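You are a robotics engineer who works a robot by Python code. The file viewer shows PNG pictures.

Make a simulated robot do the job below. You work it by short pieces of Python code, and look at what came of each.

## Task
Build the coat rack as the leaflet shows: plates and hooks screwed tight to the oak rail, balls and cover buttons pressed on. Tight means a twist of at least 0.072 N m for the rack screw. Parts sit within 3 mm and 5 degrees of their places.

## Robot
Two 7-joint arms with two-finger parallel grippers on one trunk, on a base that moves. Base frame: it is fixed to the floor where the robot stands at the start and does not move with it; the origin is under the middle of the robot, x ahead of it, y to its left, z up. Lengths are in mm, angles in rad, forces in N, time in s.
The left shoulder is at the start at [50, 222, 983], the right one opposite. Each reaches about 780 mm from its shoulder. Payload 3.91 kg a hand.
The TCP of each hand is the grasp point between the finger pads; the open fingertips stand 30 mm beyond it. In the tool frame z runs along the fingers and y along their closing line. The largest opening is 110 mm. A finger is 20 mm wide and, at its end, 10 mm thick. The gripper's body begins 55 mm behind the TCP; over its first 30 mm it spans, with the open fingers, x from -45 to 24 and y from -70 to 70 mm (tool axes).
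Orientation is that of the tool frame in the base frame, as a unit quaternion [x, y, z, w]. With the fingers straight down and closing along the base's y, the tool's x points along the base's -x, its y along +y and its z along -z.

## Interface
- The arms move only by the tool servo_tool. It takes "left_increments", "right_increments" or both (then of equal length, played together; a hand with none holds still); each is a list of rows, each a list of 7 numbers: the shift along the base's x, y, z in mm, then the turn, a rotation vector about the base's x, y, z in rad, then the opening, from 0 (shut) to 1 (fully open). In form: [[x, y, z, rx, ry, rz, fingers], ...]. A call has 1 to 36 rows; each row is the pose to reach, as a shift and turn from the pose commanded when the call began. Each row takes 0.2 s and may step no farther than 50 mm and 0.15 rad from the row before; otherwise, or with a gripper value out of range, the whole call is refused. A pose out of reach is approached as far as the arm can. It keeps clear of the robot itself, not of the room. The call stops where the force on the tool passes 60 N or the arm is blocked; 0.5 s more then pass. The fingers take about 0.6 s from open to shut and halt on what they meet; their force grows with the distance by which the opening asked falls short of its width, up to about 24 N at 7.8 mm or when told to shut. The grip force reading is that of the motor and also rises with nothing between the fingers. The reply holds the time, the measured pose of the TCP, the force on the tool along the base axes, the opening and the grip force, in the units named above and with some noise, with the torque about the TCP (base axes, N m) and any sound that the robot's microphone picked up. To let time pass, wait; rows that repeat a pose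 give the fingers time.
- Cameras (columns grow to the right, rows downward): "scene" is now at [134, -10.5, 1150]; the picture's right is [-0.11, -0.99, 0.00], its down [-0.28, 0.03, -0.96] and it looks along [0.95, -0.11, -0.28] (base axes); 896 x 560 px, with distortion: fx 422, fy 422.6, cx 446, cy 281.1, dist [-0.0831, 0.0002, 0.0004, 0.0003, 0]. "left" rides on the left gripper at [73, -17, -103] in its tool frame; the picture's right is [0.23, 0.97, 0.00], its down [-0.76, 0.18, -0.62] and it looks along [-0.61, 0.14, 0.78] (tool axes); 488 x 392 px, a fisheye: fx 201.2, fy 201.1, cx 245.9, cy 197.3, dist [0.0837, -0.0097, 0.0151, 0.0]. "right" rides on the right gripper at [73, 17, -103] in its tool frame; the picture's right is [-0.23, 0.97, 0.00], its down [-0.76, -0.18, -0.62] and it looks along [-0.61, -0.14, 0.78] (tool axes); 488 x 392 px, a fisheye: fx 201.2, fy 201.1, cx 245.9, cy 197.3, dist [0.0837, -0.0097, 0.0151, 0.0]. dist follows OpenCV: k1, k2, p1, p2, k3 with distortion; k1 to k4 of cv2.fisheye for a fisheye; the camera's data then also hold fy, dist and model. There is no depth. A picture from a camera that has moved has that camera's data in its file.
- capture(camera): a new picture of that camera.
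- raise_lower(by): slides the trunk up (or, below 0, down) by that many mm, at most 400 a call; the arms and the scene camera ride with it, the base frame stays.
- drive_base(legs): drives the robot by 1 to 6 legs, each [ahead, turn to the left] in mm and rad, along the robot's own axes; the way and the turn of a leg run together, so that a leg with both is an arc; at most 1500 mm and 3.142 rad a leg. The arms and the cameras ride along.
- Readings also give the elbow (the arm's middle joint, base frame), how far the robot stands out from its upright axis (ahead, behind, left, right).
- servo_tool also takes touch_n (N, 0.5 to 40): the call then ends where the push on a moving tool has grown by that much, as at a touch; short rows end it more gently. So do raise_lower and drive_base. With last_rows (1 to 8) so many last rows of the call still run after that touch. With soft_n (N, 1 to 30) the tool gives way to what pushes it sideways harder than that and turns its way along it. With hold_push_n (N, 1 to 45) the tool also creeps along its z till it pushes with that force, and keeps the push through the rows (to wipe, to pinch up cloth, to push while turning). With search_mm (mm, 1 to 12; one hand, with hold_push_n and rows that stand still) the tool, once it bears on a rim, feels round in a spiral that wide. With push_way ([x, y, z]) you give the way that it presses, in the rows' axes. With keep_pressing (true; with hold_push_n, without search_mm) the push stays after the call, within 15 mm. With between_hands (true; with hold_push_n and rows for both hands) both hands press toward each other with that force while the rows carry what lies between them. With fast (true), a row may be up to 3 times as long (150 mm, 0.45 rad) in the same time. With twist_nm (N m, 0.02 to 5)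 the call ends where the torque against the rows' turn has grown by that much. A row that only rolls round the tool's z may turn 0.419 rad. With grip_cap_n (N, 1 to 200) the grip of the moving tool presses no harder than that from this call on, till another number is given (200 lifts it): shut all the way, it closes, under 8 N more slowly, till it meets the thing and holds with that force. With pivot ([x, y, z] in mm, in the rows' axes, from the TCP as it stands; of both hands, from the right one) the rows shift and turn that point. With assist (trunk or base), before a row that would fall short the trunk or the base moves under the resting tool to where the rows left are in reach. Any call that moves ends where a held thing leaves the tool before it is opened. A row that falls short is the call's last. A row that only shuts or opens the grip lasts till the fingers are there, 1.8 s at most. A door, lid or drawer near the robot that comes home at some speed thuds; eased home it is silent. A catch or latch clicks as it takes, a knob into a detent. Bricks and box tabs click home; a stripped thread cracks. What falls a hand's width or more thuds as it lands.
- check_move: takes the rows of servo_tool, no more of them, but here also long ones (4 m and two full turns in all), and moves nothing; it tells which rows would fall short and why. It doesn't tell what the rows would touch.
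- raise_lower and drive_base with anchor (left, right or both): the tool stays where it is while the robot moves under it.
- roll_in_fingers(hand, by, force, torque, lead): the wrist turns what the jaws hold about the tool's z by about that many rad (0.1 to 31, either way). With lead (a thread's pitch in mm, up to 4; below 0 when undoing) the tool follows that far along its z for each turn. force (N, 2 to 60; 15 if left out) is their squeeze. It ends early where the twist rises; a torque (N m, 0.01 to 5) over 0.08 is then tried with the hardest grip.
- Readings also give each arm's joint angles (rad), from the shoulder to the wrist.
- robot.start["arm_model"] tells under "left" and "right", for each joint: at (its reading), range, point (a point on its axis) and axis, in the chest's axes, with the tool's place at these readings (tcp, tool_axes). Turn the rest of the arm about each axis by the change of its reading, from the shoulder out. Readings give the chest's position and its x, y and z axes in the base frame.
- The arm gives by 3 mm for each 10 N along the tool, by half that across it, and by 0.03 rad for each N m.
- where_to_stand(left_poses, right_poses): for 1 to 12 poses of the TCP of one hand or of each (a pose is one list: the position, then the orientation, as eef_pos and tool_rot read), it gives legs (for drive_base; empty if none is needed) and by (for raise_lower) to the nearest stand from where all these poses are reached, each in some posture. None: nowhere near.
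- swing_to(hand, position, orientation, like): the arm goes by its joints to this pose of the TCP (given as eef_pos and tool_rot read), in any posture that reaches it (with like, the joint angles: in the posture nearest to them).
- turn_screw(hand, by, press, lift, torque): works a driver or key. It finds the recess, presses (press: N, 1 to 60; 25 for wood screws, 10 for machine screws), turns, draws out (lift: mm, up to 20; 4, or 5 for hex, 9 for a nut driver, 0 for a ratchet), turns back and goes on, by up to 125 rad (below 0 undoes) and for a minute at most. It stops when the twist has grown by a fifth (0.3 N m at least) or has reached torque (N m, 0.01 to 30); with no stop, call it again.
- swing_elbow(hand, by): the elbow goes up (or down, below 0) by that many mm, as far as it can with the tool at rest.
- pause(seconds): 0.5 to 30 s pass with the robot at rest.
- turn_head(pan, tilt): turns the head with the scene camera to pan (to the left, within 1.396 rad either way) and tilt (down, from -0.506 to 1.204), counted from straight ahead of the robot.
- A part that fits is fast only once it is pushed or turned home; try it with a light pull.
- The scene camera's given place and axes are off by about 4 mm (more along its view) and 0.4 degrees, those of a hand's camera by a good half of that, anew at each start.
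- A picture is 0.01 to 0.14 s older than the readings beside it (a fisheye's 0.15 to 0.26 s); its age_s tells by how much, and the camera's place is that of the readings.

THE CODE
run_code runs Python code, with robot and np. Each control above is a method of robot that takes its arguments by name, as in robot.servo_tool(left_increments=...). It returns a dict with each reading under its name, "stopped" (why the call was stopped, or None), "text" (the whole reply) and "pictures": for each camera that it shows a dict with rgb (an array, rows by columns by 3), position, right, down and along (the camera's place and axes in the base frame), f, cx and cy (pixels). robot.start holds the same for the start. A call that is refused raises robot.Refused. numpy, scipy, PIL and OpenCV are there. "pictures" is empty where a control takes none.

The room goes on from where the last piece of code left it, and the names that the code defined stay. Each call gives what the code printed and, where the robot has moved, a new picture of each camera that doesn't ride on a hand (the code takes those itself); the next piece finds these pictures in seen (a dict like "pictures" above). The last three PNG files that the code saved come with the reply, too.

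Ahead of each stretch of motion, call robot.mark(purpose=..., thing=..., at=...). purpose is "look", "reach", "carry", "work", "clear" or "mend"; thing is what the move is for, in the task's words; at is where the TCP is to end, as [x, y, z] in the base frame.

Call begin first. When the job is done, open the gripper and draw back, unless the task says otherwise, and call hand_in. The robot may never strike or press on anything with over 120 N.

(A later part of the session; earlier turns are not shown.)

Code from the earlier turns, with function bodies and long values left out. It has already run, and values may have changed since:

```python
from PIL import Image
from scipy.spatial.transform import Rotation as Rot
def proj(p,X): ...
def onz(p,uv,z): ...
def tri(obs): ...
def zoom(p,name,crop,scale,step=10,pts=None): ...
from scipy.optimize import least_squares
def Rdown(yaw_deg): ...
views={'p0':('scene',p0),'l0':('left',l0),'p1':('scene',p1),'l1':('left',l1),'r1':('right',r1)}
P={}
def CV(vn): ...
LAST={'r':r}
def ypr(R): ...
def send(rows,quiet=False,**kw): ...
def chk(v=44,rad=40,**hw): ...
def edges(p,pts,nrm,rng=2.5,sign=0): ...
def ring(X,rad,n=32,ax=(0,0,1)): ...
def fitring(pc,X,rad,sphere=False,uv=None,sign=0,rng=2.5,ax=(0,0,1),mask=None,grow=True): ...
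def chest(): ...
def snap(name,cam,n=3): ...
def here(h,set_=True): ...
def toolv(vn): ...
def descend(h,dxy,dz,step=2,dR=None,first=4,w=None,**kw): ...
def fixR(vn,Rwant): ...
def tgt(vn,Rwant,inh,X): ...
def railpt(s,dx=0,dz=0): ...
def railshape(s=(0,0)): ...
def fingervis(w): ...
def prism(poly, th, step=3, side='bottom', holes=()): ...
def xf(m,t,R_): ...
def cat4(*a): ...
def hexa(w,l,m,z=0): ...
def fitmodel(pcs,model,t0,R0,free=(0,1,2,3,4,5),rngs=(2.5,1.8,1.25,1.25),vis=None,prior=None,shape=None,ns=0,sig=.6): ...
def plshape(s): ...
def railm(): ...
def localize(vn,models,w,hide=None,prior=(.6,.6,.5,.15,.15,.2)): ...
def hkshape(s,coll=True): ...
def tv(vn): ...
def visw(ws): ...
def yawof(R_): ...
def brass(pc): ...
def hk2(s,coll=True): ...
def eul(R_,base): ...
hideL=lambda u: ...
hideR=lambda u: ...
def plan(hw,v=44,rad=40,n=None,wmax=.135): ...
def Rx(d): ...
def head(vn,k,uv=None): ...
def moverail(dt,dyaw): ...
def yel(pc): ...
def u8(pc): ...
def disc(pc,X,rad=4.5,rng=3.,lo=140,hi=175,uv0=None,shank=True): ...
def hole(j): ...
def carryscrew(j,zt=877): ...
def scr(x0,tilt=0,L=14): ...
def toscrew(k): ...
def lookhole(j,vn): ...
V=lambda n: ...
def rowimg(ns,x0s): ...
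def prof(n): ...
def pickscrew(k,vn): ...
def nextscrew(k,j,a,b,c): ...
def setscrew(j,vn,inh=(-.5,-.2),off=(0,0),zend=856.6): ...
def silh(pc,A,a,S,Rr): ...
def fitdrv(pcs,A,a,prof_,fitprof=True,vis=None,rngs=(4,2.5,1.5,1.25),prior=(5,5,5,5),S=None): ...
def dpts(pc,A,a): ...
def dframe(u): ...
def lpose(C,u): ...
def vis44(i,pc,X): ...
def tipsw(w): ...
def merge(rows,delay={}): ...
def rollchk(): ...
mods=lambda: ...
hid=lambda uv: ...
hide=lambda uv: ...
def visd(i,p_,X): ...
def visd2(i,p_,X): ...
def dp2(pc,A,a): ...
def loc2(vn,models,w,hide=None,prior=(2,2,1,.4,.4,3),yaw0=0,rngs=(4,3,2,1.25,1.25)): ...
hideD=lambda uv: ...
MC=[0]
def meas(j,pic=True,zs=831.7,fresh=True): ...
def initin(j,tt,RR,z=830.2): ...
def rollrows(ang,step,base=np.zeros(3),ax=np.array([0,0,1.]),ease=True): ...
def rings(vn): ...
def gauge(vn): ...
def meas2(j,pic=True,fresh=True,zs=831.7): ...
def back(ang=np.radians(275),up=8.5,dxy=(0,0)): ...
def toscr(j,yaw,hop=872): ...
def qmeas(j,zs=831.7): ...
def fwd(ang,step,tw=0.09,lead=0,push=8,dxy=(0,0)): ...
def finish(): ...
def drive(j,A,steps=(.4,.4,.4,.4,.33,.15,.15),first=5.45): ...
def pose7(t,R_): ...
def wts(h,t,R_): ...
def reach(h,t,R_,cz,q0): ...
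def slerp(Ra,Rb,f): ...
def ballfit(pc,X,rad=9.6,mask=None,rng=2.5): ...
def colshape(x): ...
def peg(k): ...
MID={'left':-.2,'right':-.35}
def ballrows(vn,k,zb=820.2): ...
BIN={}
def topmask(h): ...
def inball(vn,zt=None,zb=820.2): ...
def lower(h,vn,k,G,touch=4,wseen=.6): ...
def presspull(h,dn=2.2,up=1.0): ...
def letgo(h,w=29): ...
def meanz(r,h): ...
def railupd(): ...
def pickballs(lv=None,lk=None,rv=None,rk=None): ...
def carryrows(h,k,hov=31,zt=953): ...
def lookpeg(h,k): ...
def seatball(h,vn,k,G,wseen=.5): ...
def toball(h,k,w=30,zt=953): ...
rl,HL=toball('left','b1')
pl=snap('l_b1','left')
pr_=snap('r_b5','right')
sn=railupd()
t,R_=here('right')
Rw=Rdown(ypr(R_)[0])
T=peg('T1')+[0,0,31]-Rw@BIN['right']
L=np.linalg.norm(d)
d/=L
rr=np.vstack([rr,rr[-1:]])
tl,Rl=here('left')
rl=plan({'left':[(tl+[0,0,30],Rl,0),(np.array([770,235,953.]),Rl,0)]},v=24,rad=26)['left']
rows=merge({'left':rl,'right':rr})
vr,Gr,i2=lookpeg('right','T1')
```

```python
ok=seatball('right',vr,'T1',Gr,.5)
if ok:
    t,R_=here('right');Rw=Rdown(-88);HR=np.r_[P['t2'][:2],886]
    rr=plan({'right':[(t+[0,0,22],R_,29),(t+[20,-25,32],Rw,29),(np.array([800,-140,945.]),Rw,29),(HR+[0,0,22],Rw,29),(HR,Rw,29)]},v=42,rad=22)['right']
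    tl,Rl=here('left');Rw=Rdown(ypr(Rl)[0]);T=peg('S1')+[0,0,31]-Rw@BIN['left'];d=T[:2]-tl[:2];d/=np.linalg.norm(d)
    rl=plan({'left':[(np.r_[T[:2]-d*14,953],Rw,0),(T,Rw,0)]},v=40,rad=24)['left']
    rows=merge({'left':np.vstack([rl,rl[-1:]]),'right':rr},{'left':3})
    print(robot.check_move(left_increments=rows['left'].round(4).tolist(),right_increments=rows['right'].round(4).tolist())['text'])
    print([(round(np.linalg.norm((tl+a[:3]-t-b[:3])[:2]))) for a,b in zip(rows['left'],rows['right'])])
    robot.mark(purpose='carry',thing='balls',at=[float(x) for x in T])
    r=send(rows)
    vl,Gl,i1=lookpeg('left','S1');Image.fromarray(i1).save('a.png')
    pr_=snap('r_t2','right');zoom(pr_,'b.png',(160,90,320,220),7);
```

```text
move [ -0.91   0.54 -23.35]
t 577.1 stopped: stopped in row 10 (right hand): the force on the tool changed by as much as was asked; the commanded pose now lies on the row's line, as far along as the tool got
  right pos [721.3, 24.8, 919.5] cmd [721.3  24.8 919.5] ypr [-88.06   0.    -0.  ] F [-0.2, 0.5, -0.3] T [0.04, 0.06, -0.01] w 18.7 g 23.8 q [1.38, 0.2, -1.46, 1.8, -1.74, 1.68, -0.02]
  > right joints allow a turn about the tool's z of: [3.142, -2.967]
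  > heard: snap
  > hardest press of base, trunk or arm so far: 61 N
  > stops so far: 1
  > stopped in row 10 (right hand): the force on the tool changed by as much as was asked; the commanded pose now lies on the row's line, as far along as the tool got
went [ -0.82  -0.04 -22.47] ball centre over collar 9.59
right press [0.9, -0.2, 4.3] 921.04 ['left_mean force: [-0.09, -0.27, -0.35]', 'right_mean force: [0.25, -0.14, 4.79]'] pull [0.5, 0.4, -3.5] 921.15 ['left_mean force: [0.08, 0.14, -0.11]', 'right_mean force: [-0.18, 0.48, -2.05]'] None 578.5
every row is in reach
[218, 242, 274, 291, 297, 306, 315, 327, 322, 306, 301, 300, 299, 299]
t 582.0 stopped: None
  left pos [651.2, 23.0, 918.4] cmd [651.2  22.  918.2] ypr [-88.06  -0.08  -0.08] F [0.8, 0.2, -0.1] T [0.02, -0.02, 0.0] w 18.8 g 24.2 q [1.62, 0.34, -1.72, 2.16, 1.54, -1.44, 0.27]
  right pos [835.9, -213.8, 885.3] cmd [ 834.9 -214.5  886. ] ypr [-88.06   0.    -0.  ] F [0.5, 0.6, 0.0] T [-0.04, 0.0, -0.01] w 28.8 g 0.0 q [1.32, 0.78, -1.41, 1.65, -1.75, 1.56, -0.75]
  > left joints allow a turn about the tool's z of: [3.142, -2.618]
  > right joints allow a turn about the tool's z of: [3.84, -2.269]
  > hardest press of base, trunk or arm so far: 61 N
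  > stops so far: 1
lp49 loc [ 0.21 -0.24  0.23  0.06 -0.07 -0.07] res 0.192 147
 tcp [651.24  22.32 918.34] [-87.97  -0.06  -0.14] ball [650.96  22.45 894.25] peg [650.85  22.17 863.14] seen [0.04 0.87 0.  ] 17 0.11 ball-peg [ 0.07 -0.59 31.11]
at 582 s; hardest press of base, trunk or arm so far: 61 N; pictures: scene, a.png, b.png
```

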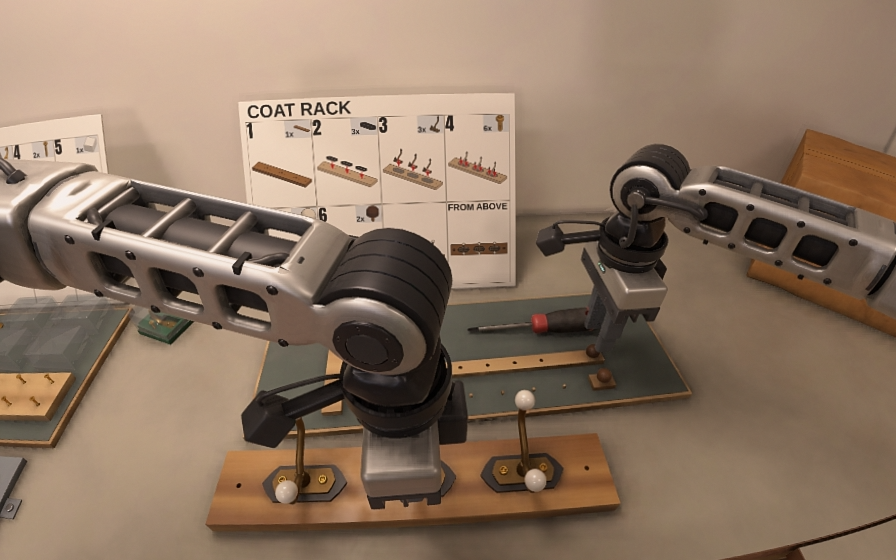

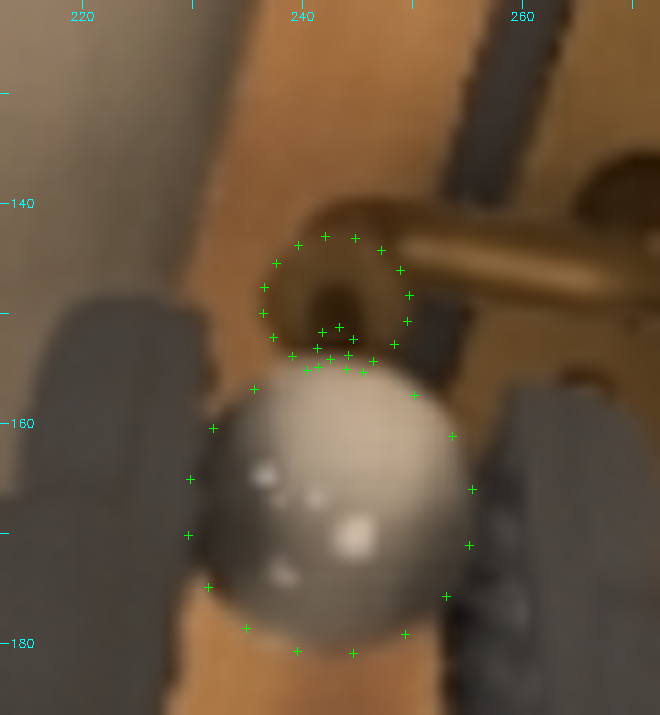

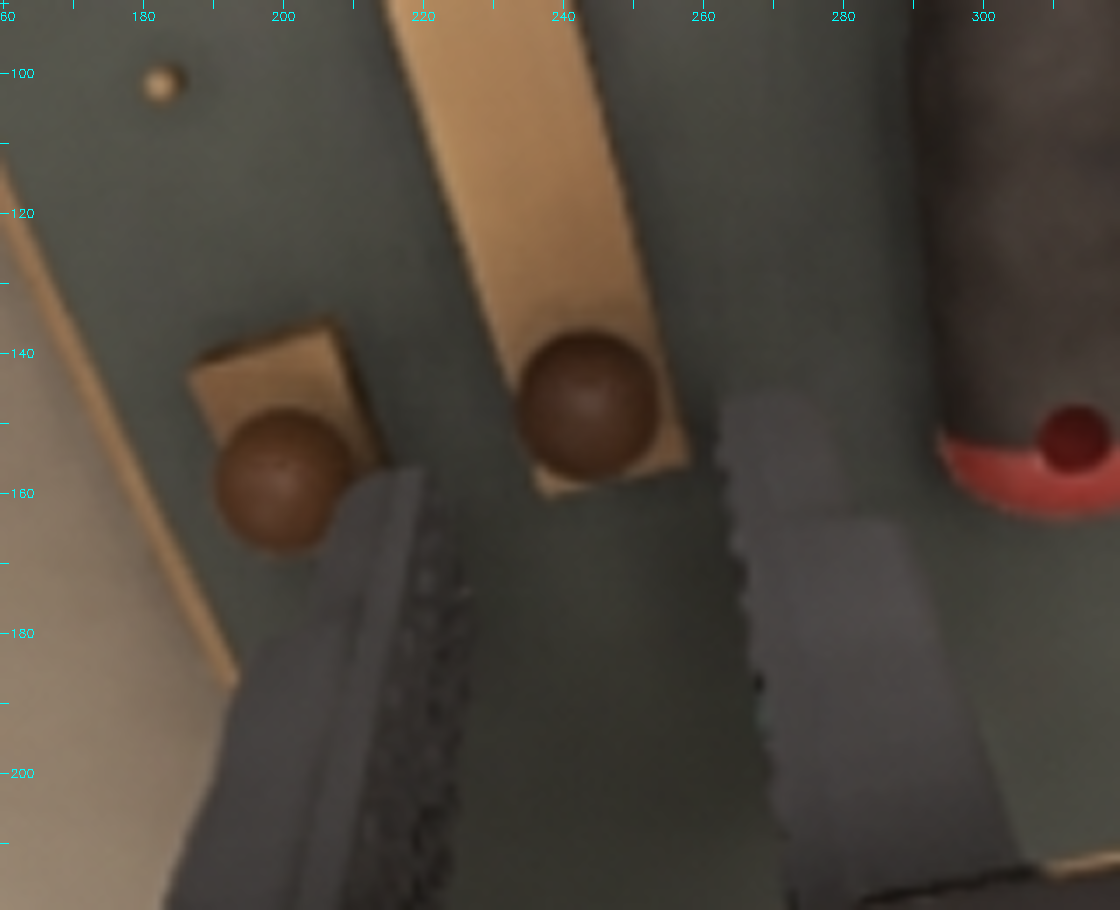

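```python
ok=seatball('left',vl,'S1',Gl,.3);print(ok)
pr_=snap('r_t2','right');loc2('r_t2',mods(),29,prior=(.7,.7,.5,.15,.15,.25),rngs=(3,2,1.25,1.25));print(toolv('r_t2')[0])
def btnfit(pc,X,rad=8.8,mask=None,rng=2.):
    X=np.array(X,float);c,s,e=fitring(pc,X,rad,sphere=True,sign=0,mask=mask,rng=rng)
    rp=np.linalg.norm(proj(pc,ring(X,rad,40,X-pc['position']))-proj(pc,X),axis=1).mean();return c,rad*(rp+s)/rp,e
o=[]
for k in('t1','t2'):
    ob=[];row=[]
    for vn in('r_t2','r_b5','r_p','l_h2','l_p',sn):
        pc=CV(vn);u=proj(pc,P[k]).astype(int)
        if k=='t1' and vn=='l_p': row.append(np.zeros((252,252,3),np.uint8));continue
        c,rad,e=btnfit(pc,P[k]);print(k,vn,c.round(1),round(rad,2),round(e,2))
        if not(k=='t2' and vn in('l_h2','l_p')): ob.append((pc,c))
        row.append(zoom(pc,None,(u[0]-14,u[1]-14,u[0]+14,u[1]+14),9,pts=[c]))
    print(tri(ob));o.append(np.hstack(row))
Image.fromarray(np.vstack(o)).save('a.png')
pc=CV('r_b6');zoom(views['l_b2'][1],'b.png',(400,200,488,290),8);zoom(CV(sn),'c.png',(345,195,395,235),14);
```

```text
move [ -0.07  -0.08 -22.41]
t 584.7 stopped: stopped in row 10 (left hand): the force on the tool changed by as much as was asked; the commanded pose now lies on the row's line, as far along as the tool got
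  left pos [652.1, 21.9, 895.2] cmd [652.1  21.9 895.2] ypr [-88.06   0.08  -0.08] F [0.2, -0.3, -2.1] T [-0.04, 0.08, -0.01] w 18.8 g 23.6 q [1.58, 0.34, -1.76, 2.15, 1.47, -1.41, 0.28]
  > left joints allow a turn about the tool's z of: [3.142, -2.793]
  > heard: snap
  > hardest press of base, trunk or arm so far: 61 N
  > stops so far: 1
  > stopped in row 10 (left hand): the force on the tool changed by as much as was asked; the commanded pose now lies on the row's line, as far along as the tool got
went [ -0.94   0.24 -22.47] ball centre over collar 8.64
left press [-0.7, 0.1, 4.4] 896.25 ['left_mean force: [-0.23, 0.6, 3.92]', 'right_mean force: [-0.06, 0.57, 0.14]'] pull [0.4, 0.0, -3.2] 896.36 ['left_mean force: [0.29, -0.04, -2.64]', 'right_mean force: [-0.06, -0.01, 0.05]'] None 586.1
True
r_t2 loc [-0.33  0.45  0.03  0.05 -0.    0.04] res 0.117 78
[ 836.01 -214.14  886.1 ]
t1 r_t2 [200.4 158.1] 9.11 0.16
t1 r_b5 [116.1 206.1] 9.24 0.14
t1 r_p [234.8  49.1] 9.01 0.13
t1 l_h2 [255.6  90.4] 8.96 0.13
t1 s47 [603.3 376.3] 9.24 0.1
(array([ 795.11, -216.56,  827.85]), [array([-0.1,  0.4]), array([-0.2, -0. ]), array([ 0.2, -0.1]), array([ 0.1, -0.1]), array([0. , 0.2])])
t2 r_t2 [243.4 147.5] 9.13 0.14
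t2 r_b5 [142.8 199.5] 9.09 0.14
t2 r_p [266.1  41.7] 8.97 0.09
t2 l_h2 [277.4  95.5] 8.99 0.19
t2 l_p [174.8 171.3] 8.95 0.13
t2 s47 [592.1 351.9] 9.16 0.12
(array([ 834.95, -214.34,  827.83]), [array([-0.1,  0.2]), array([ 0. , -0.1]), array([ 0.2, -0.3]), array([0.2, 0.1])])
at 587 s; hardest press of base, trunk or arm so far: 61 N; pictures: scene, a.png, b.png, c.png
```

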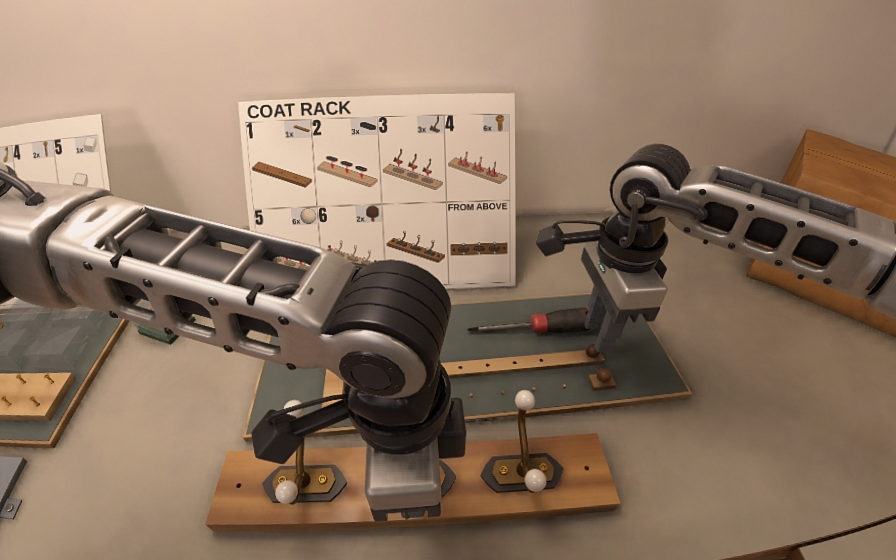

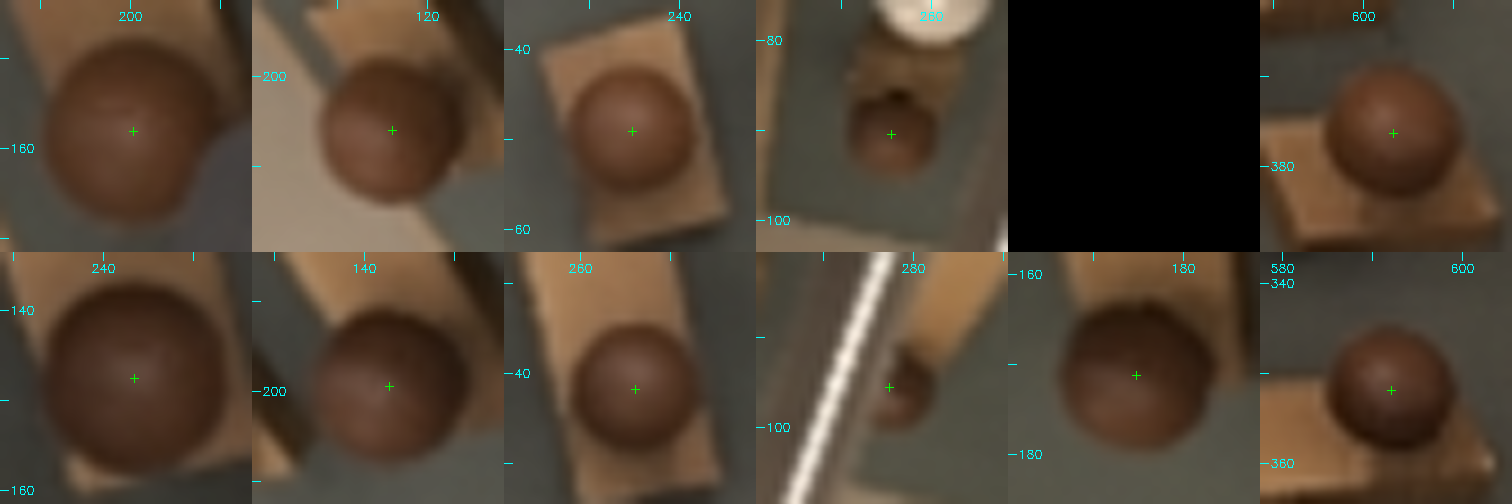

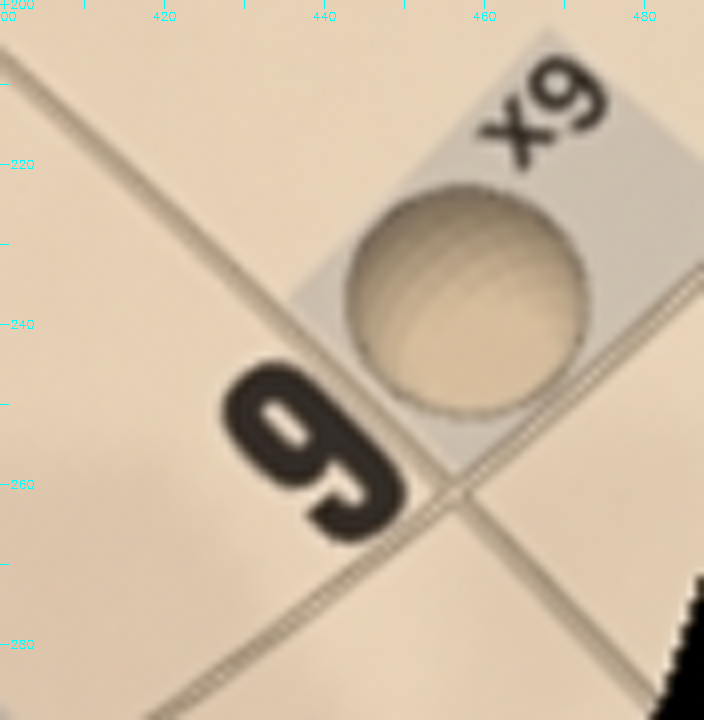

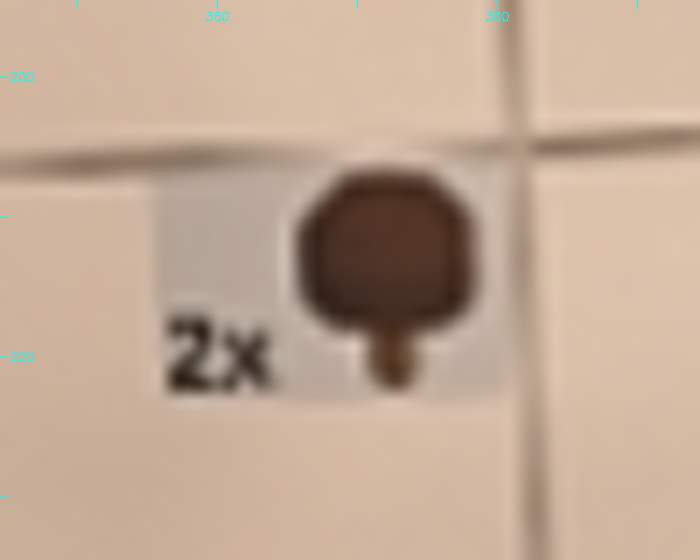

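```python
P['t1']=np.array([795.11,-216.56,827.85]);P['t2']=np.array([834.95,-214.34,827.83])
def bsurf(xy,s):
    z0,z1,hd,r,rb=s;ph=np.linspace(0,np.pi/2,10);prof=[(rb,z0),(r,z0+min(1.5,r-rb))]+[(r*np.cos(a),z1+hd*np.sin(a)) for a in ph];th=np.arange(64)*2*np.pi/64
    return np.vstack([np.c_[xy[0]+a*np.cos(th),xy[1]+a*np.sin(th),np.full(64,z)] for a,z in prof])
VW=[('t1',v) for v in('r_t2','r_b5','r_p','l_h2','l_h',sn)]+[('t2',v) for v in('r_t2','r_b5','r_p','l_p',sn)]
x=np.r_[P['t1'][:2],P['t2'][:2],822.5,828,8.5,9,8.8];th=np.arange(36)*2*np.pi/36;N=np.c_[np.cos(th),np.sin(th)]
for it in range(3):
    D=[]
    for k,vn in VW:
        pc=CV(vn);u=proj(pc,bsurf(x[:2] if k=='t1' else x[2:4],x[4:]));i=(u@N.T).argmax(0);off,wt=edges(pc,u[i],N,2 if it==0 else 1.25);D.append((k,pc,((u[i]+N*off[:,None])*N).sum(1),np.minimum(wt/np.median(wt),1),u[i]+N*off[:,None]))
    def res(y):
        o=[]
        for i,(k,pc,sup,w,_) in enumerate(D):
            u=proj(pc,bsurf(y[:2] if k=='t1' else y[2:4],y[4:9]))+y[9+2*i:11+2*i];o.append(((u@N.T).max(0)-sup)*np.sqrt(w)/.25)
        return np.r_[np.concatenate(o),y[9:]/.3,(y[8]-y[7])/2]
    s=least_squares(res,np.r_[x,np.zeros(2*len(D))],loss='soft_l1',diff_step=None,x_scale=1);x=s.x[:9];print(x.round(2),np.median(np.abs(s.fun))*.25)
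o=[]
for i,(k,pc,sup,w,e) in enumerate(D):
    u=proj(pc,bsurf(x[:2] if k=='t1' else x[2:4],x[4:]))+s.x[9+2*i:11+2*i];c=u.mean(0).astype(int);o.append(zoom(pc,None,(c[0]-14,c[1]-14,c[0]+14,c[1]+14),9,pts=u[(u@N.T).argmax(0)][::2]))
o.append(o[0]*0);Image.fromarray(np.vstack([np.hstack(o[:6]),np.hstack(o[6:])])).save('a.png')
pl=CV('l_b3');zoom(pl,'b.png',(450,235,488,290),14);
```

```text
[ 795.17 -216.59  834.85 -214.46  822.41  828.99    7.54    8.79    7.29] 0.1037818930229264
[ 795.16 -216.59  834.86 -214.45  822.54  829.05    7.47    8.78    7.28] 0.08212910816814593
[ 795.15 -216.59  834.86 -214.44  822.57  829.1     7.42    8.78    7.28] 0.08273925488823503
at 587 s; hardest press of base, trunk or arm so far: 61 N; pictures: a.png, b.png
```

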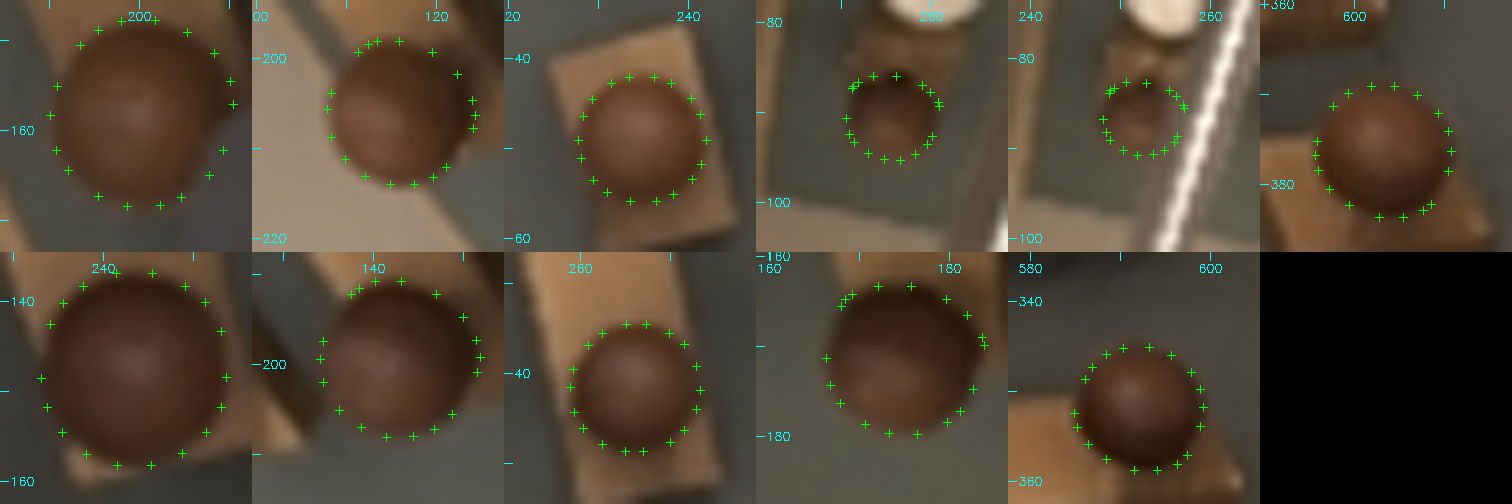

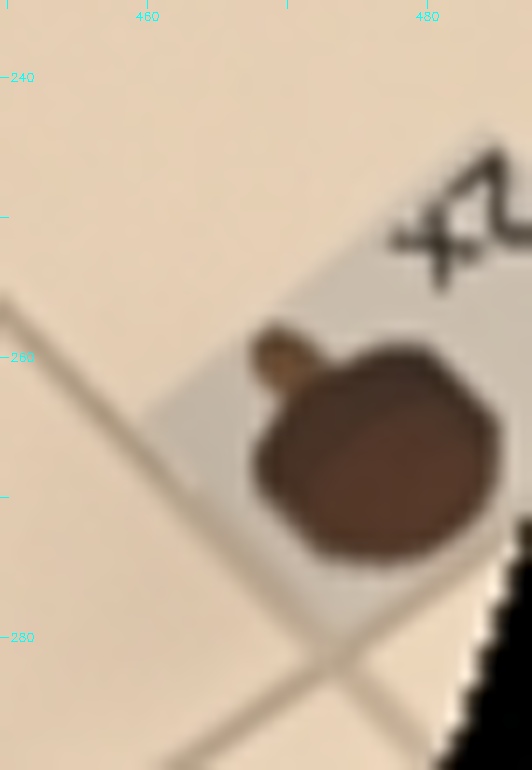

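```python
HE={'L':railpt(186),'R':railpt(-186)};print(HE)
cz=chest()[2];print(cz)
for h,T in(('right',HE['L']+[0,0,32]),('right',HE['L']+[0,0,130]),('left',np.r_[P['t1'][:2],854.7])):
    for yw in(-88,-60):
        q,e=reach(h,T,Rdown(yw),cz,LAST['r'][h+'_joint angles']);print(h,T.round(0),yw,q.round(2),round(e,1))
t,R_=here('right');tl,Rl=here('left')
PK=np.array([740,400,1040.])
chk(left=[(tl+[0,0,70],Rl,29),(PK,Rl,29)],right=[(t+[0,0,80],R_,29),(np.array([680,-164,960.]),R_,29)])
print(robot.check_move(left_increments=[[0,0,70,0,0,0,.3],list(PK-tl)+[0,0,0,.3],list(PK-tl)+[0,0,0,.3],list(PK-tl)+[0,0,0,.3]],right_increments=[[0,0,80,0,0,0,0],list(np.array([760,0,965])-t)+[0,0,0,0],list(HE['L']+[0,0,140]-t)+[0,0,0,0],list(HE['L']+[0,0,31]-t)+[0,0,0,0]])['text'])
```

```text
{'L': array([678.72, 208.88, 819.13]), 'R': array([ 682.47, -163.1 ,  819.13])}
1135.3999999999999
right [679. 209. 851.] -88 [ 1.23 -0.4  -1.57  1.18 -1.91  1.56 -0.02] 5.6
right [679. 209. 851.] -60 [ 1.23 -0.4  -1.57  1.18 -1.91  1.56 -0.51] 5.6
right [679. 209. 949.] -88 [ 1.58 -0.4  -1.57  1.24 -1.56  1.55  0.04] 5.3
right [679. 209. 949.] -60 [ 1.58 -0.4  -1.57  1.24 -1.56  1.55 -0.45] 5.3
left [ 795. -217.  855.] -88 [ 1.33 -0.4  -1.57  0.84  1.34 -1.39 -0.28] 29.9
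left [ 795. -217.  855.] -60 [ 1.33 -0.4  -1.57  0.84  1.34 -1.39  0.21] 29.9
13 every row is in reach
right hand would fall short: row 3, 4 (row 3: joint 2 at its end (1 is at the shoulder); short by 6.0 mm and 0.0 rad; no clear posture reaches the last pose from here; with assist the robot looks for a place from which the rows are in reach)
at 587 s; hardest press of base, trunk or arm so far: 61 N; pictures: scene
```

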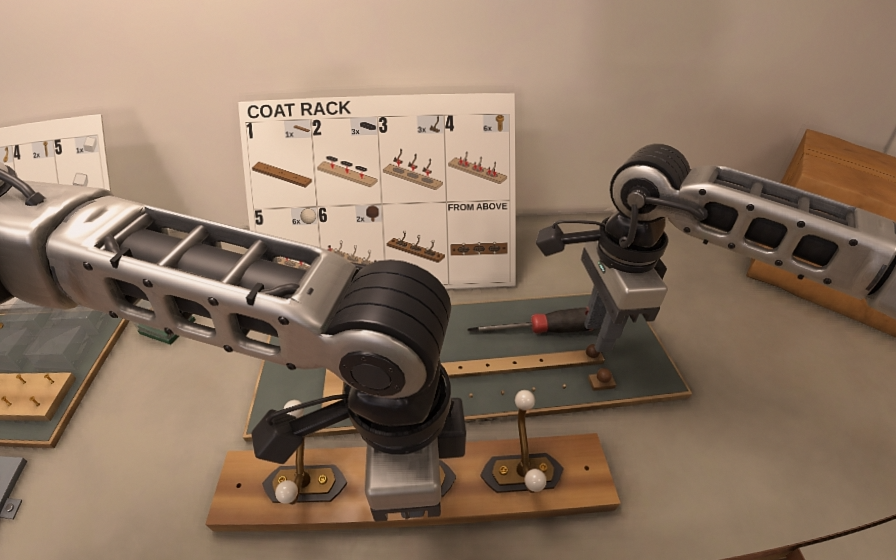

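```python
BS=x[4:9].copy();P['t1']=np.r_[x[:2],827.85];P['t2']=np.r_[x[2:4],827.85]
BM=bsurf((0,0),BS)-[0,0,BS[0]]   # origin: middle of the underside
def btnloc(pc,X,Rb=np.eye(3),mask=None,fr=((1,0,0),(0,1,0))):
    X=np.array(X,float);fr=np.array(fr,float);Q=BM@Rb.T;k=np.ones(36,bool) if mask is None else mask(N)
    for rg in(2.5,1.6,1.25):
        u=proj(pc,Q+X);i=(u@N.T).argmax(0);off,wt=edges(pc,u[i],N,rg);w0=np.minimum(wt/np.median(wt[k]),1)*k
        J=np.array([((proj(pc,Q[i]+X+f*.1)-u[i])*N).sum(1)/.1 for f in fr]+[np.ones(36)]).T;w=w0.copy()
        for _ in range(6):
            d=np.linalg.lstsq(np.vstack([J*np.sqrt(w)[:,None],[0]*len(fr)+[1.]]),np.r_[off*np.sqrt(w),0],rcond=None)[0];e=off-J@d;w=w0/(1+(e/.3)**2)
        X=X+d[:-1]@fr
    return X,d[-1],np.median(np.abs(e[k])),u[i]
RT=Rx(5)@Rdown(-88);print(RT[:,2])
q,e=reach('right',HE['L']+[0,0,7]-25*RT[:,2],RT,cz,LAST['r']['right_joint angles']);print(q.round(2),e)
pc=CV('r_t2');Bw,g,e,_=btnloc(pc,np.r_[P['t2'][:2],BS[0]]);print(Bw,g,e)
tt,RR=toolv('r_t2');Rw=Rdown(-88);d=tgt('r_t2',Rw,[0,MID['right'],32.2],Bw);rv=Rot.from_matrix(fixR('r_t2',Rw)).as_rotvec();print(d)
t0=here('right')[0];tl,Rl=here('left')
rr=np.array([np.r_[d[:2],d[2]*f,rv,ww/110] for f,ww in((.25,28),(.55,28),(.82,27),(.96,25),(1,23),(1,23))])
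rl=plan({'left':[(tl+[0,0,24],Rl,29),(tl+[0,10,68],Rl,29),(np.array([690,200,985.]),Rl,29),(PK,Rl,29)]},v=46,rad=26)['left'];print(len(rl))
n=len(rl);rr=np.array([np.r_[d[:2],d[2]*f,rv,ww/110] for f,ww in zip(1-(1-np.arange(1,n+1)/n)**2,np.linspace(29,23,n))])
robot.mark(purpose='reach',thing='cover button',at=[float(x_) for x_ in t0+d])
r=send({'left':rl,'right':rr})
t1_=here('right')[0];print(t1_-t0)
pr_=snap('r_t2b','right');loc2('r_t2b',mods(),23,prior=(.7,.7,.5,.15,.15,.25),rngs=(3,2,1.25,1.25));tt2,RR2=toolv('r_t2b');print(tt2,tt+t1_-t0)
B2,g,e,u=btnloc(CV('r_t2b'),Bw,mask=lambda n_:np.abs(n_[:,1])>.35);print(B2,RR2.T@(B2-tt2),g,e)
zoom(pr_,'a.png',(200,125,290,205),9,pts=u[::2]);
```

```text
[ 0.    0.09 -1.  ]
[ 1.2  -0.36 -1.54  1.24 -1.96  1.52 -0.01] 0.0007687401572726453
[ 835.05 -214.45  822.57] -0.038707946822522585 0.06297380261695472
[ -0.61  -0.3  -31.34]
13
t 589.9 stopped: None
  left pos [740.8, 400.0, 1039.3] cmd [ 740.  400. 1040.] ypr [-88.06  -0.08   0.08] F [-0.4, -0.3, 0.8] T [0.01, 0.01, 0.02] w 28.3 g 0.1 q [1.76, 1.38, -1.48, 1.86, 1.68, -1.83, -1.05]
  right pos [836.3, -214.1, 853.7] cmd [ 835.1 -214.   854.8] ypr [-88.06   0.    -0.  ] F [0.6, 0.5, 0.1] T [0.0, -0.01, 0.03] w 22.8 g 0.1 q [1.26, 0.78, -1.44, 1.63, -1.79, 1.5, -0.76]
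  > left joints allow a turn about the tool's z of: [1.92, -4.014]
  > right joints allow a turn about the tool's z of: [3.84, -2.269]
  > hardest press of base, trunk or arm so far: 61 N
  > stops so far: 1
[ -0.53  -0.8  -30.84]
r_t2b loc [-0.24  0.09  0.05  0.03 -0.01  0.05] res 0.103 61
[ 835.39 -214.58  855.24] [ 835.48 -214.94  855.26]
[ 835.07 -214.59  822.57] [-0.02 -0.33 32.68] -0.18562661614410042 0.08956561389466784
at 590 s; hardest press of base, trunk or arm so far: 61 N; pictures: scene, a.png
```

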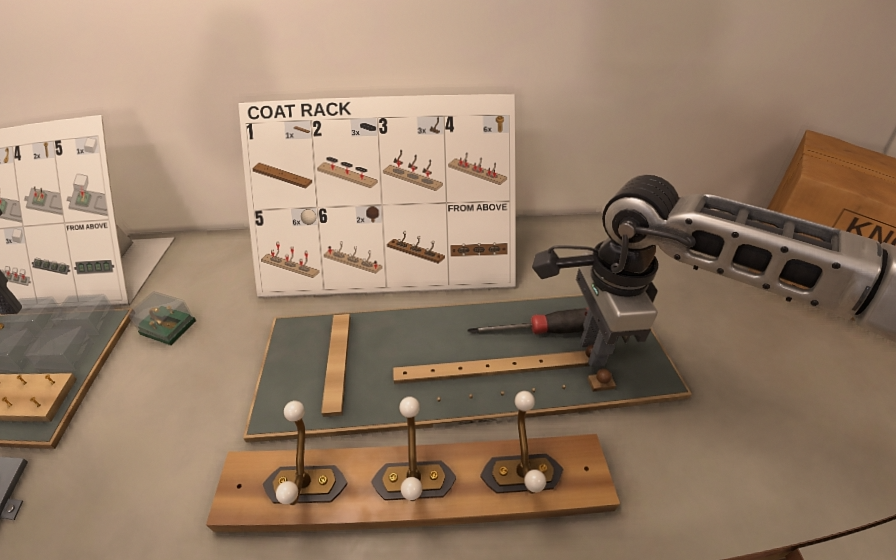

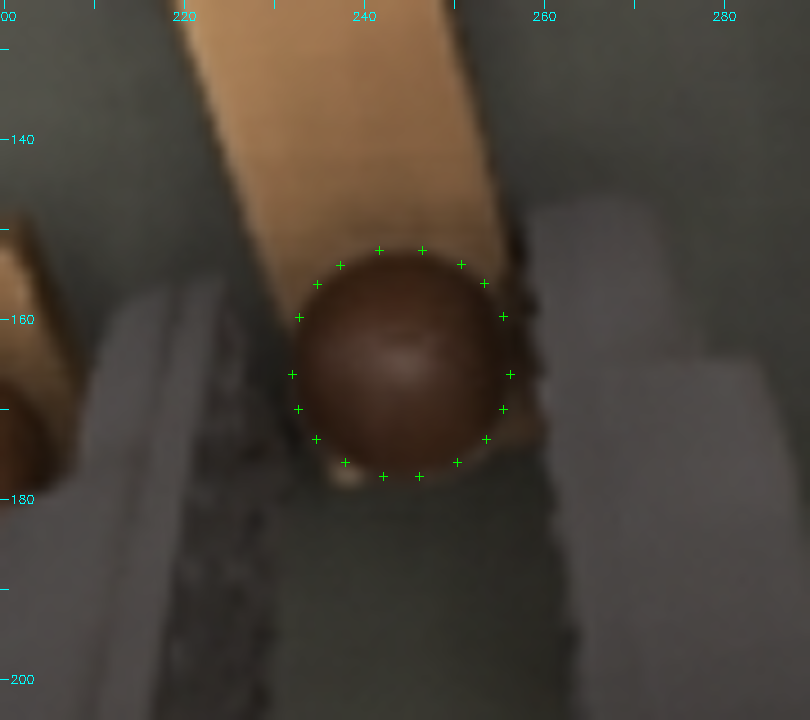

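```python
r=send({'right':np.array([[0,0,-.7,0,0,0,21/110],[0,0,-.7,0,0,0,0]])})
t,R_=here('right');print(t)
pr_=snap('r_t2c','right');zt=32.68+t[2]-t1_[2];zt=(zt+32.0)/2
Bt,g,e,u=btnloc(tv('r_t2c'),[0,-.35,zt],np.diag([1,-1,-1.]),mask=lambda n_:np.abs(n_[:,1])>.5);print('in tool',Bt,g,e)
im0=zoom(pr_,None,(213,122,273,187),11,pts=u[::2])
BTI=Bt.copy()
if 15<r['right_gripper_width']<19.5:
    sn=railupd();Rw=Rdown(ypr(R_)[0]);T=railpt(-186)+[0,0,26.5]-Rw@BTI
    rr=plan({'right':[(t+[0,0,42],R_,0),(np.r_[T[:2]+[22,-7],893],Rw,0),(T,Rw,0)]},v=32,rad=18)['right']
    robot.mark(purpose='carry',thing='cover button',at=[float(x_) for x_ in T]);r=send({'right':np.vstack([rr,rr[-1:]])})
    def lookend(s,Rb=np.diag([1,-1,-1.])):
        MC[0]+=1;vn='re%d'%MC[0];snap(vn,'right');c=proj(tv(vn),BTI+[0,0,-5])
        loc2(vn,mods(),17.5,lambda uv:np.hypot(uv[:,0]-c[0],uv[:,1]-c[1])<15,prior=(1,1,.8,.25,.25,.4),rngs=(3,2,1.25,1.25));pc=CV(vn);tt,RR=toolv(vn)
        B2,g,e,u=btnloc(tv(vn),BTI,Rb,mask=lambda n_:np.abs(n_[:,1])>.5);G=railpt(s)
        uh,gr,eh=fitring(pc,G,2.5,sign=1,rng=1.5,mask=lambda n_:n_[:,1]<.6);Gs=onz(pc,uh,G[2])
        print(' tcp',tt.round(2),ypr(RR),'in tool now',B2.round(2),round(g,2),round(e,2),'hole',G.round(2),'seen',(Gs-G).round(2),round(gr,2),'button-hole',(tt+RR@BTI-Gs).round(2))
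        return vn,Gs,B2,zoom(pc,None,(213,122,273,187),11,pts=np.vstack([u[::2],proj(pc,ring(Gs,2.5,8))]))
    vr,Gs,B2,im1=lookend(-186)
    Image.fromarray(np.hstack([im0,im1])).save('a.png')
    pl=snap('l_x','left');u=proj(CV('l_x'),T-[0,0,32]).astype(int);zoom(pl,'b.png',(u[0]-25,u[1]-25,u[0]+25,u[1]+25),14)
```

```text
t 590.7 stopped: None
  right pos [836.3, -214.1, 853.4] cmd [ 835.1 -214.5  854.6] ypr [-88.06   0.    -0.  ] F [-0.1, -0.8, 1.6] T [-0.03, 0.0, -0.01] w 16.8 g 23.7 q [1.26, 0.78, -1.44, 1.63, -1.8, 1.5, -0.76]
  > right joints allow a turn about the tool's z of: [3.84, -2.269]
  > hardest press of base, trunk or arm so far: 61 N
  > stops so far: 1
[ 834.99 -214.6   854.55]
in tool [ 0.19 -0.24 31.97] -0.20436198505078834 0.08314368616191864
rail moved [-0.02 -0.17  0.  ] -0.01 res 0.18
t 592.8 stopped: None
  right pos [683.5, -162.1, 876.9] cmd [ 682.6 -163.4  877.6] ypr [-88.06   0.    -0.  ] F [0.1, 0.5, -0.6] T [-0.02, -0.01, 0.0] w 16.8 g 24.4 q [1.21, 0.89, -1.45, 2.26, -1.85, 1.59, -0.24]
  > right joints allow a turn about the tool's z of: [3.316, -2.793]
  > hardest press of base, trunk or arm so far: 61 N
  > stops so far: 1
re51 loc [-0.75  0.92 -0.28 -0.01 -0.05  0.2 ] res 0.152 125
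 tcp [ 684.23 -163.39  877.76] [-88.18  -0.01   0.02] in tool now [-0.02 -0.22 31.97] -0.06 0.03 hole [ 682.39 -163.27  819.13] seen [0.1  0.07 0.  ] -0.12 button-hole [ 1.5   0.   26.66]
at 593 s; hardest press of base, trunk or arm so far: 61 N; pictures: scene, a.png, b.png
```

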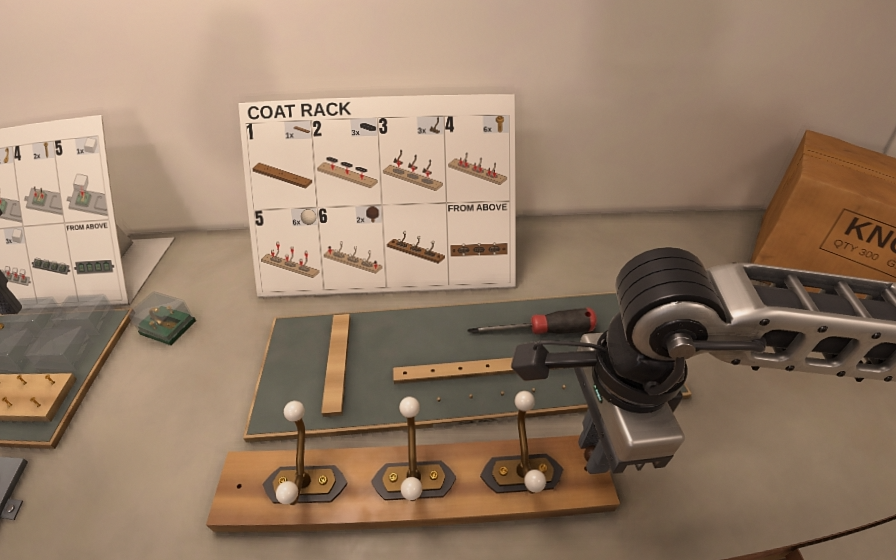

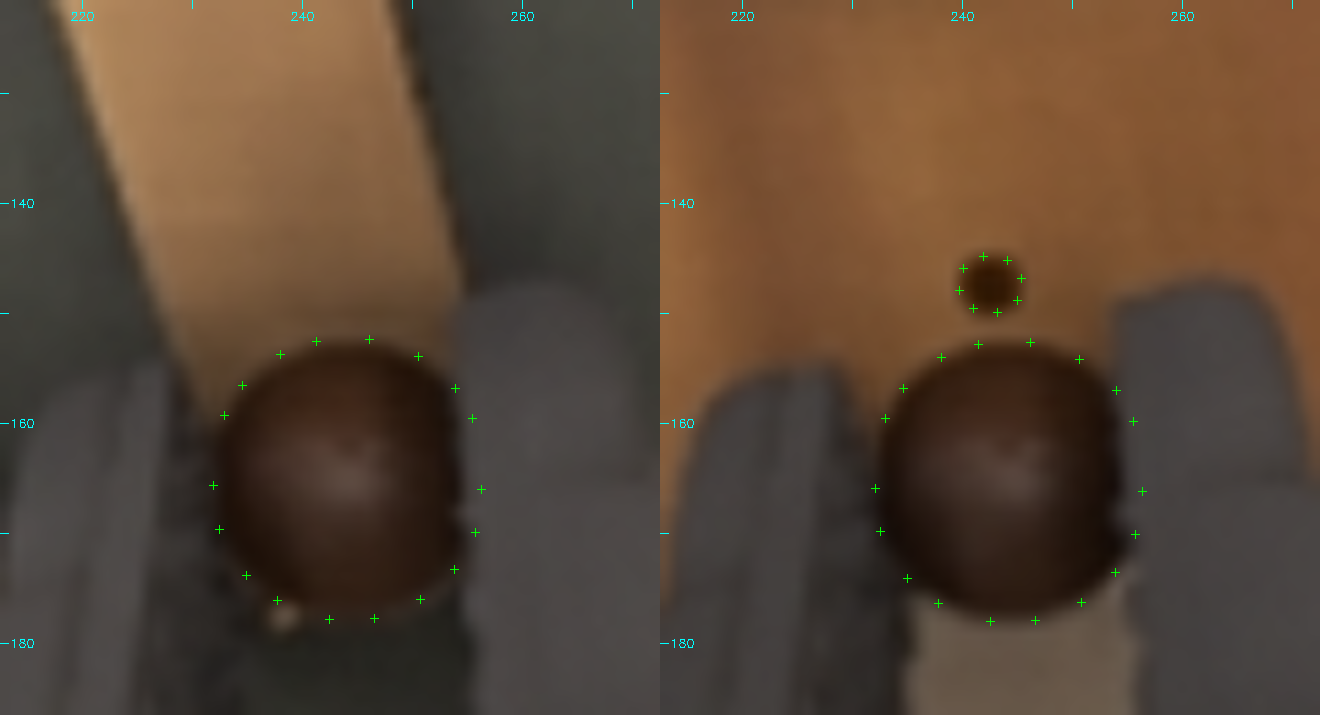

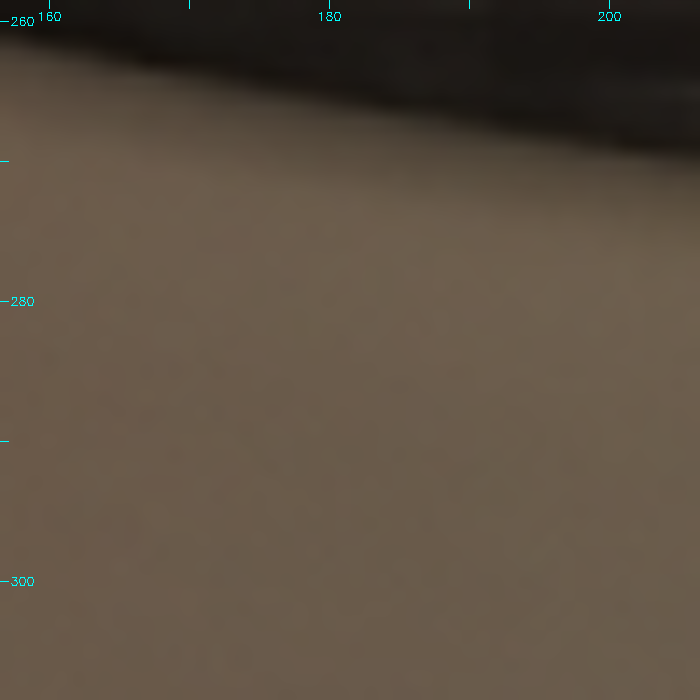

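```python
def lowerbtn(vn,Gs,Rw,adj=(0,0)):
    d=tgt(vn,Rw,BTI,Gs);d[:2]+=adj;D=-d[2];t0=here('right')[0];print('move',d.round(2))
    robot.mark(purpose='work',thing='cover button',at=[float(x_) for x_ in t0+d])
    r=descend('right',d[:2],0,step=[5,D-16,D-13.5]+list(np.arange(D-12,D+2.1,1.5)),dR=fixR(vn,Rw),touch_n=4)
    t1=here('right')[0];print('went',(t1-t0).round(2),'underside over rail',round(D+(t1-t0)[2],2));return r
BTI=(BTI+B2)/2
r=lowerbtn(vr,Gs,Rdown(ypr(toolv(vr)[1])[0]),adj=(.15,0))
p=snap('r_t','right');zoom(p,'a.png',(203,122,283,197),10);print(btnloc(tv('r_t'),BTI,np.diag([1,-1,-1.]),mask=lambda n_:np.abs(n_[:,1])>.5)[:3])
```

```text
move [ -1.36   0.11 -26.66]
t 595.6 stopped: stopped in row 11 (right hand): the force on the tool changed by as much as was asked; the commanded pose now lies on the row's line, as far along as the tool got
  right pos [682.7, -163.4, 854.4] cmd [ 682.7 -163.4  854.4] ypr [-87.89   0.    -0.  ] F [0.3, 0.0, -0.7] T [0.0, 0.0, -0.01] w 16.8 g 24.1 q [1.16, 0.89, -1.48, 2.25, -1.92, 1.55, -0.25]
  > right joints allow a turn about the tool's z of: [3.491, -2.793]
  > hardest press of base, trunk or arm so far: 61 N
  > stops so far: 1
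  > stopped in row 11 (right hand): the force on the tool changed by as much as was asked; the commanded pose now lies on the row's line, as far along as the tool got
went [ -2.01  -0.84 -22.28] underside over rail 4.38
(array([ 0.24, -0.34, 31.97]), np.float64(-0.24856530546438005), np.float64(0.0524226836197549))
at 596 s; hardest press of base, trunk or arm so far: 61 N; pictures: scene, a.png
```

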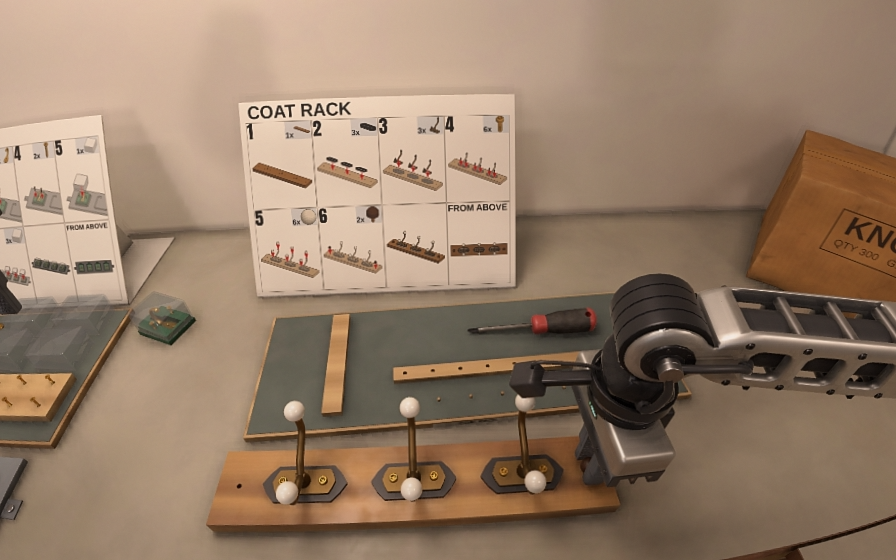

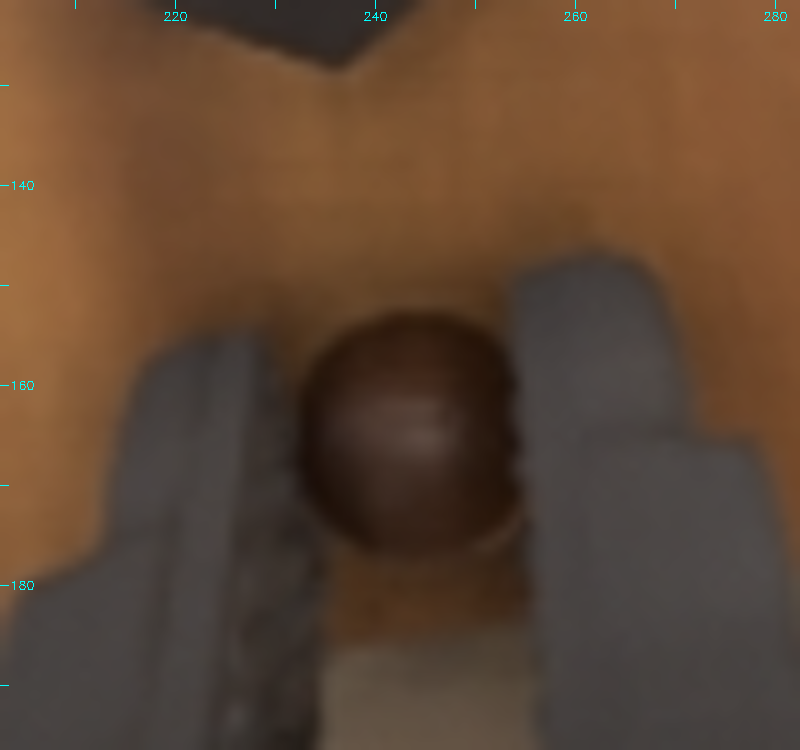

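```python
z0=here('right')[0][2]
r=descend('right',(0,0),0,step=[1.3,2.6,3.9,5.2,6.3,7.3],touch_n=14)
z1=here('right')[0][2];print(z1-z0,'underside',4.38+z1-z0)
p=snap('r_t','right');zoom(p,'a.png',(203,122,283,197),10);print(btnloc(tv('r_t'),BTI,np.diag([1,-1,-1.]),mask=lambda n_:np.abs(n_[:,1])>.5)[:3])
```

```text
t 597.1 stopped: None
  right pos [682.0, -161.5, 851.1] cmd [ 681.5 -163.3  847.9] ypr [-88.06   0.    -0.  ] F [-1.4, -0.7, 7.1] T [-0.04, 0.05, 0.01] w 16.8 g 24.1 q [1.15, 0.89, -1.48, 2.24, -1.93, 1.55, -0.25]
  > right joints allow a turn about the tool's z of: [3.491, -2.793]
  > hardest press of base, trunk or arm so far: 61 N
  > stops so far: 1
-3.212228844251058 underside 1.1677711557489374
(array([ 0.23, -0.37, 31.97]), np.float64(-0.2233118881869349), np.float64(0.09004439520814563))
at 597 s; hardest press of base, trunk or arm so far: 61 N; pictures: scene, a.png
```

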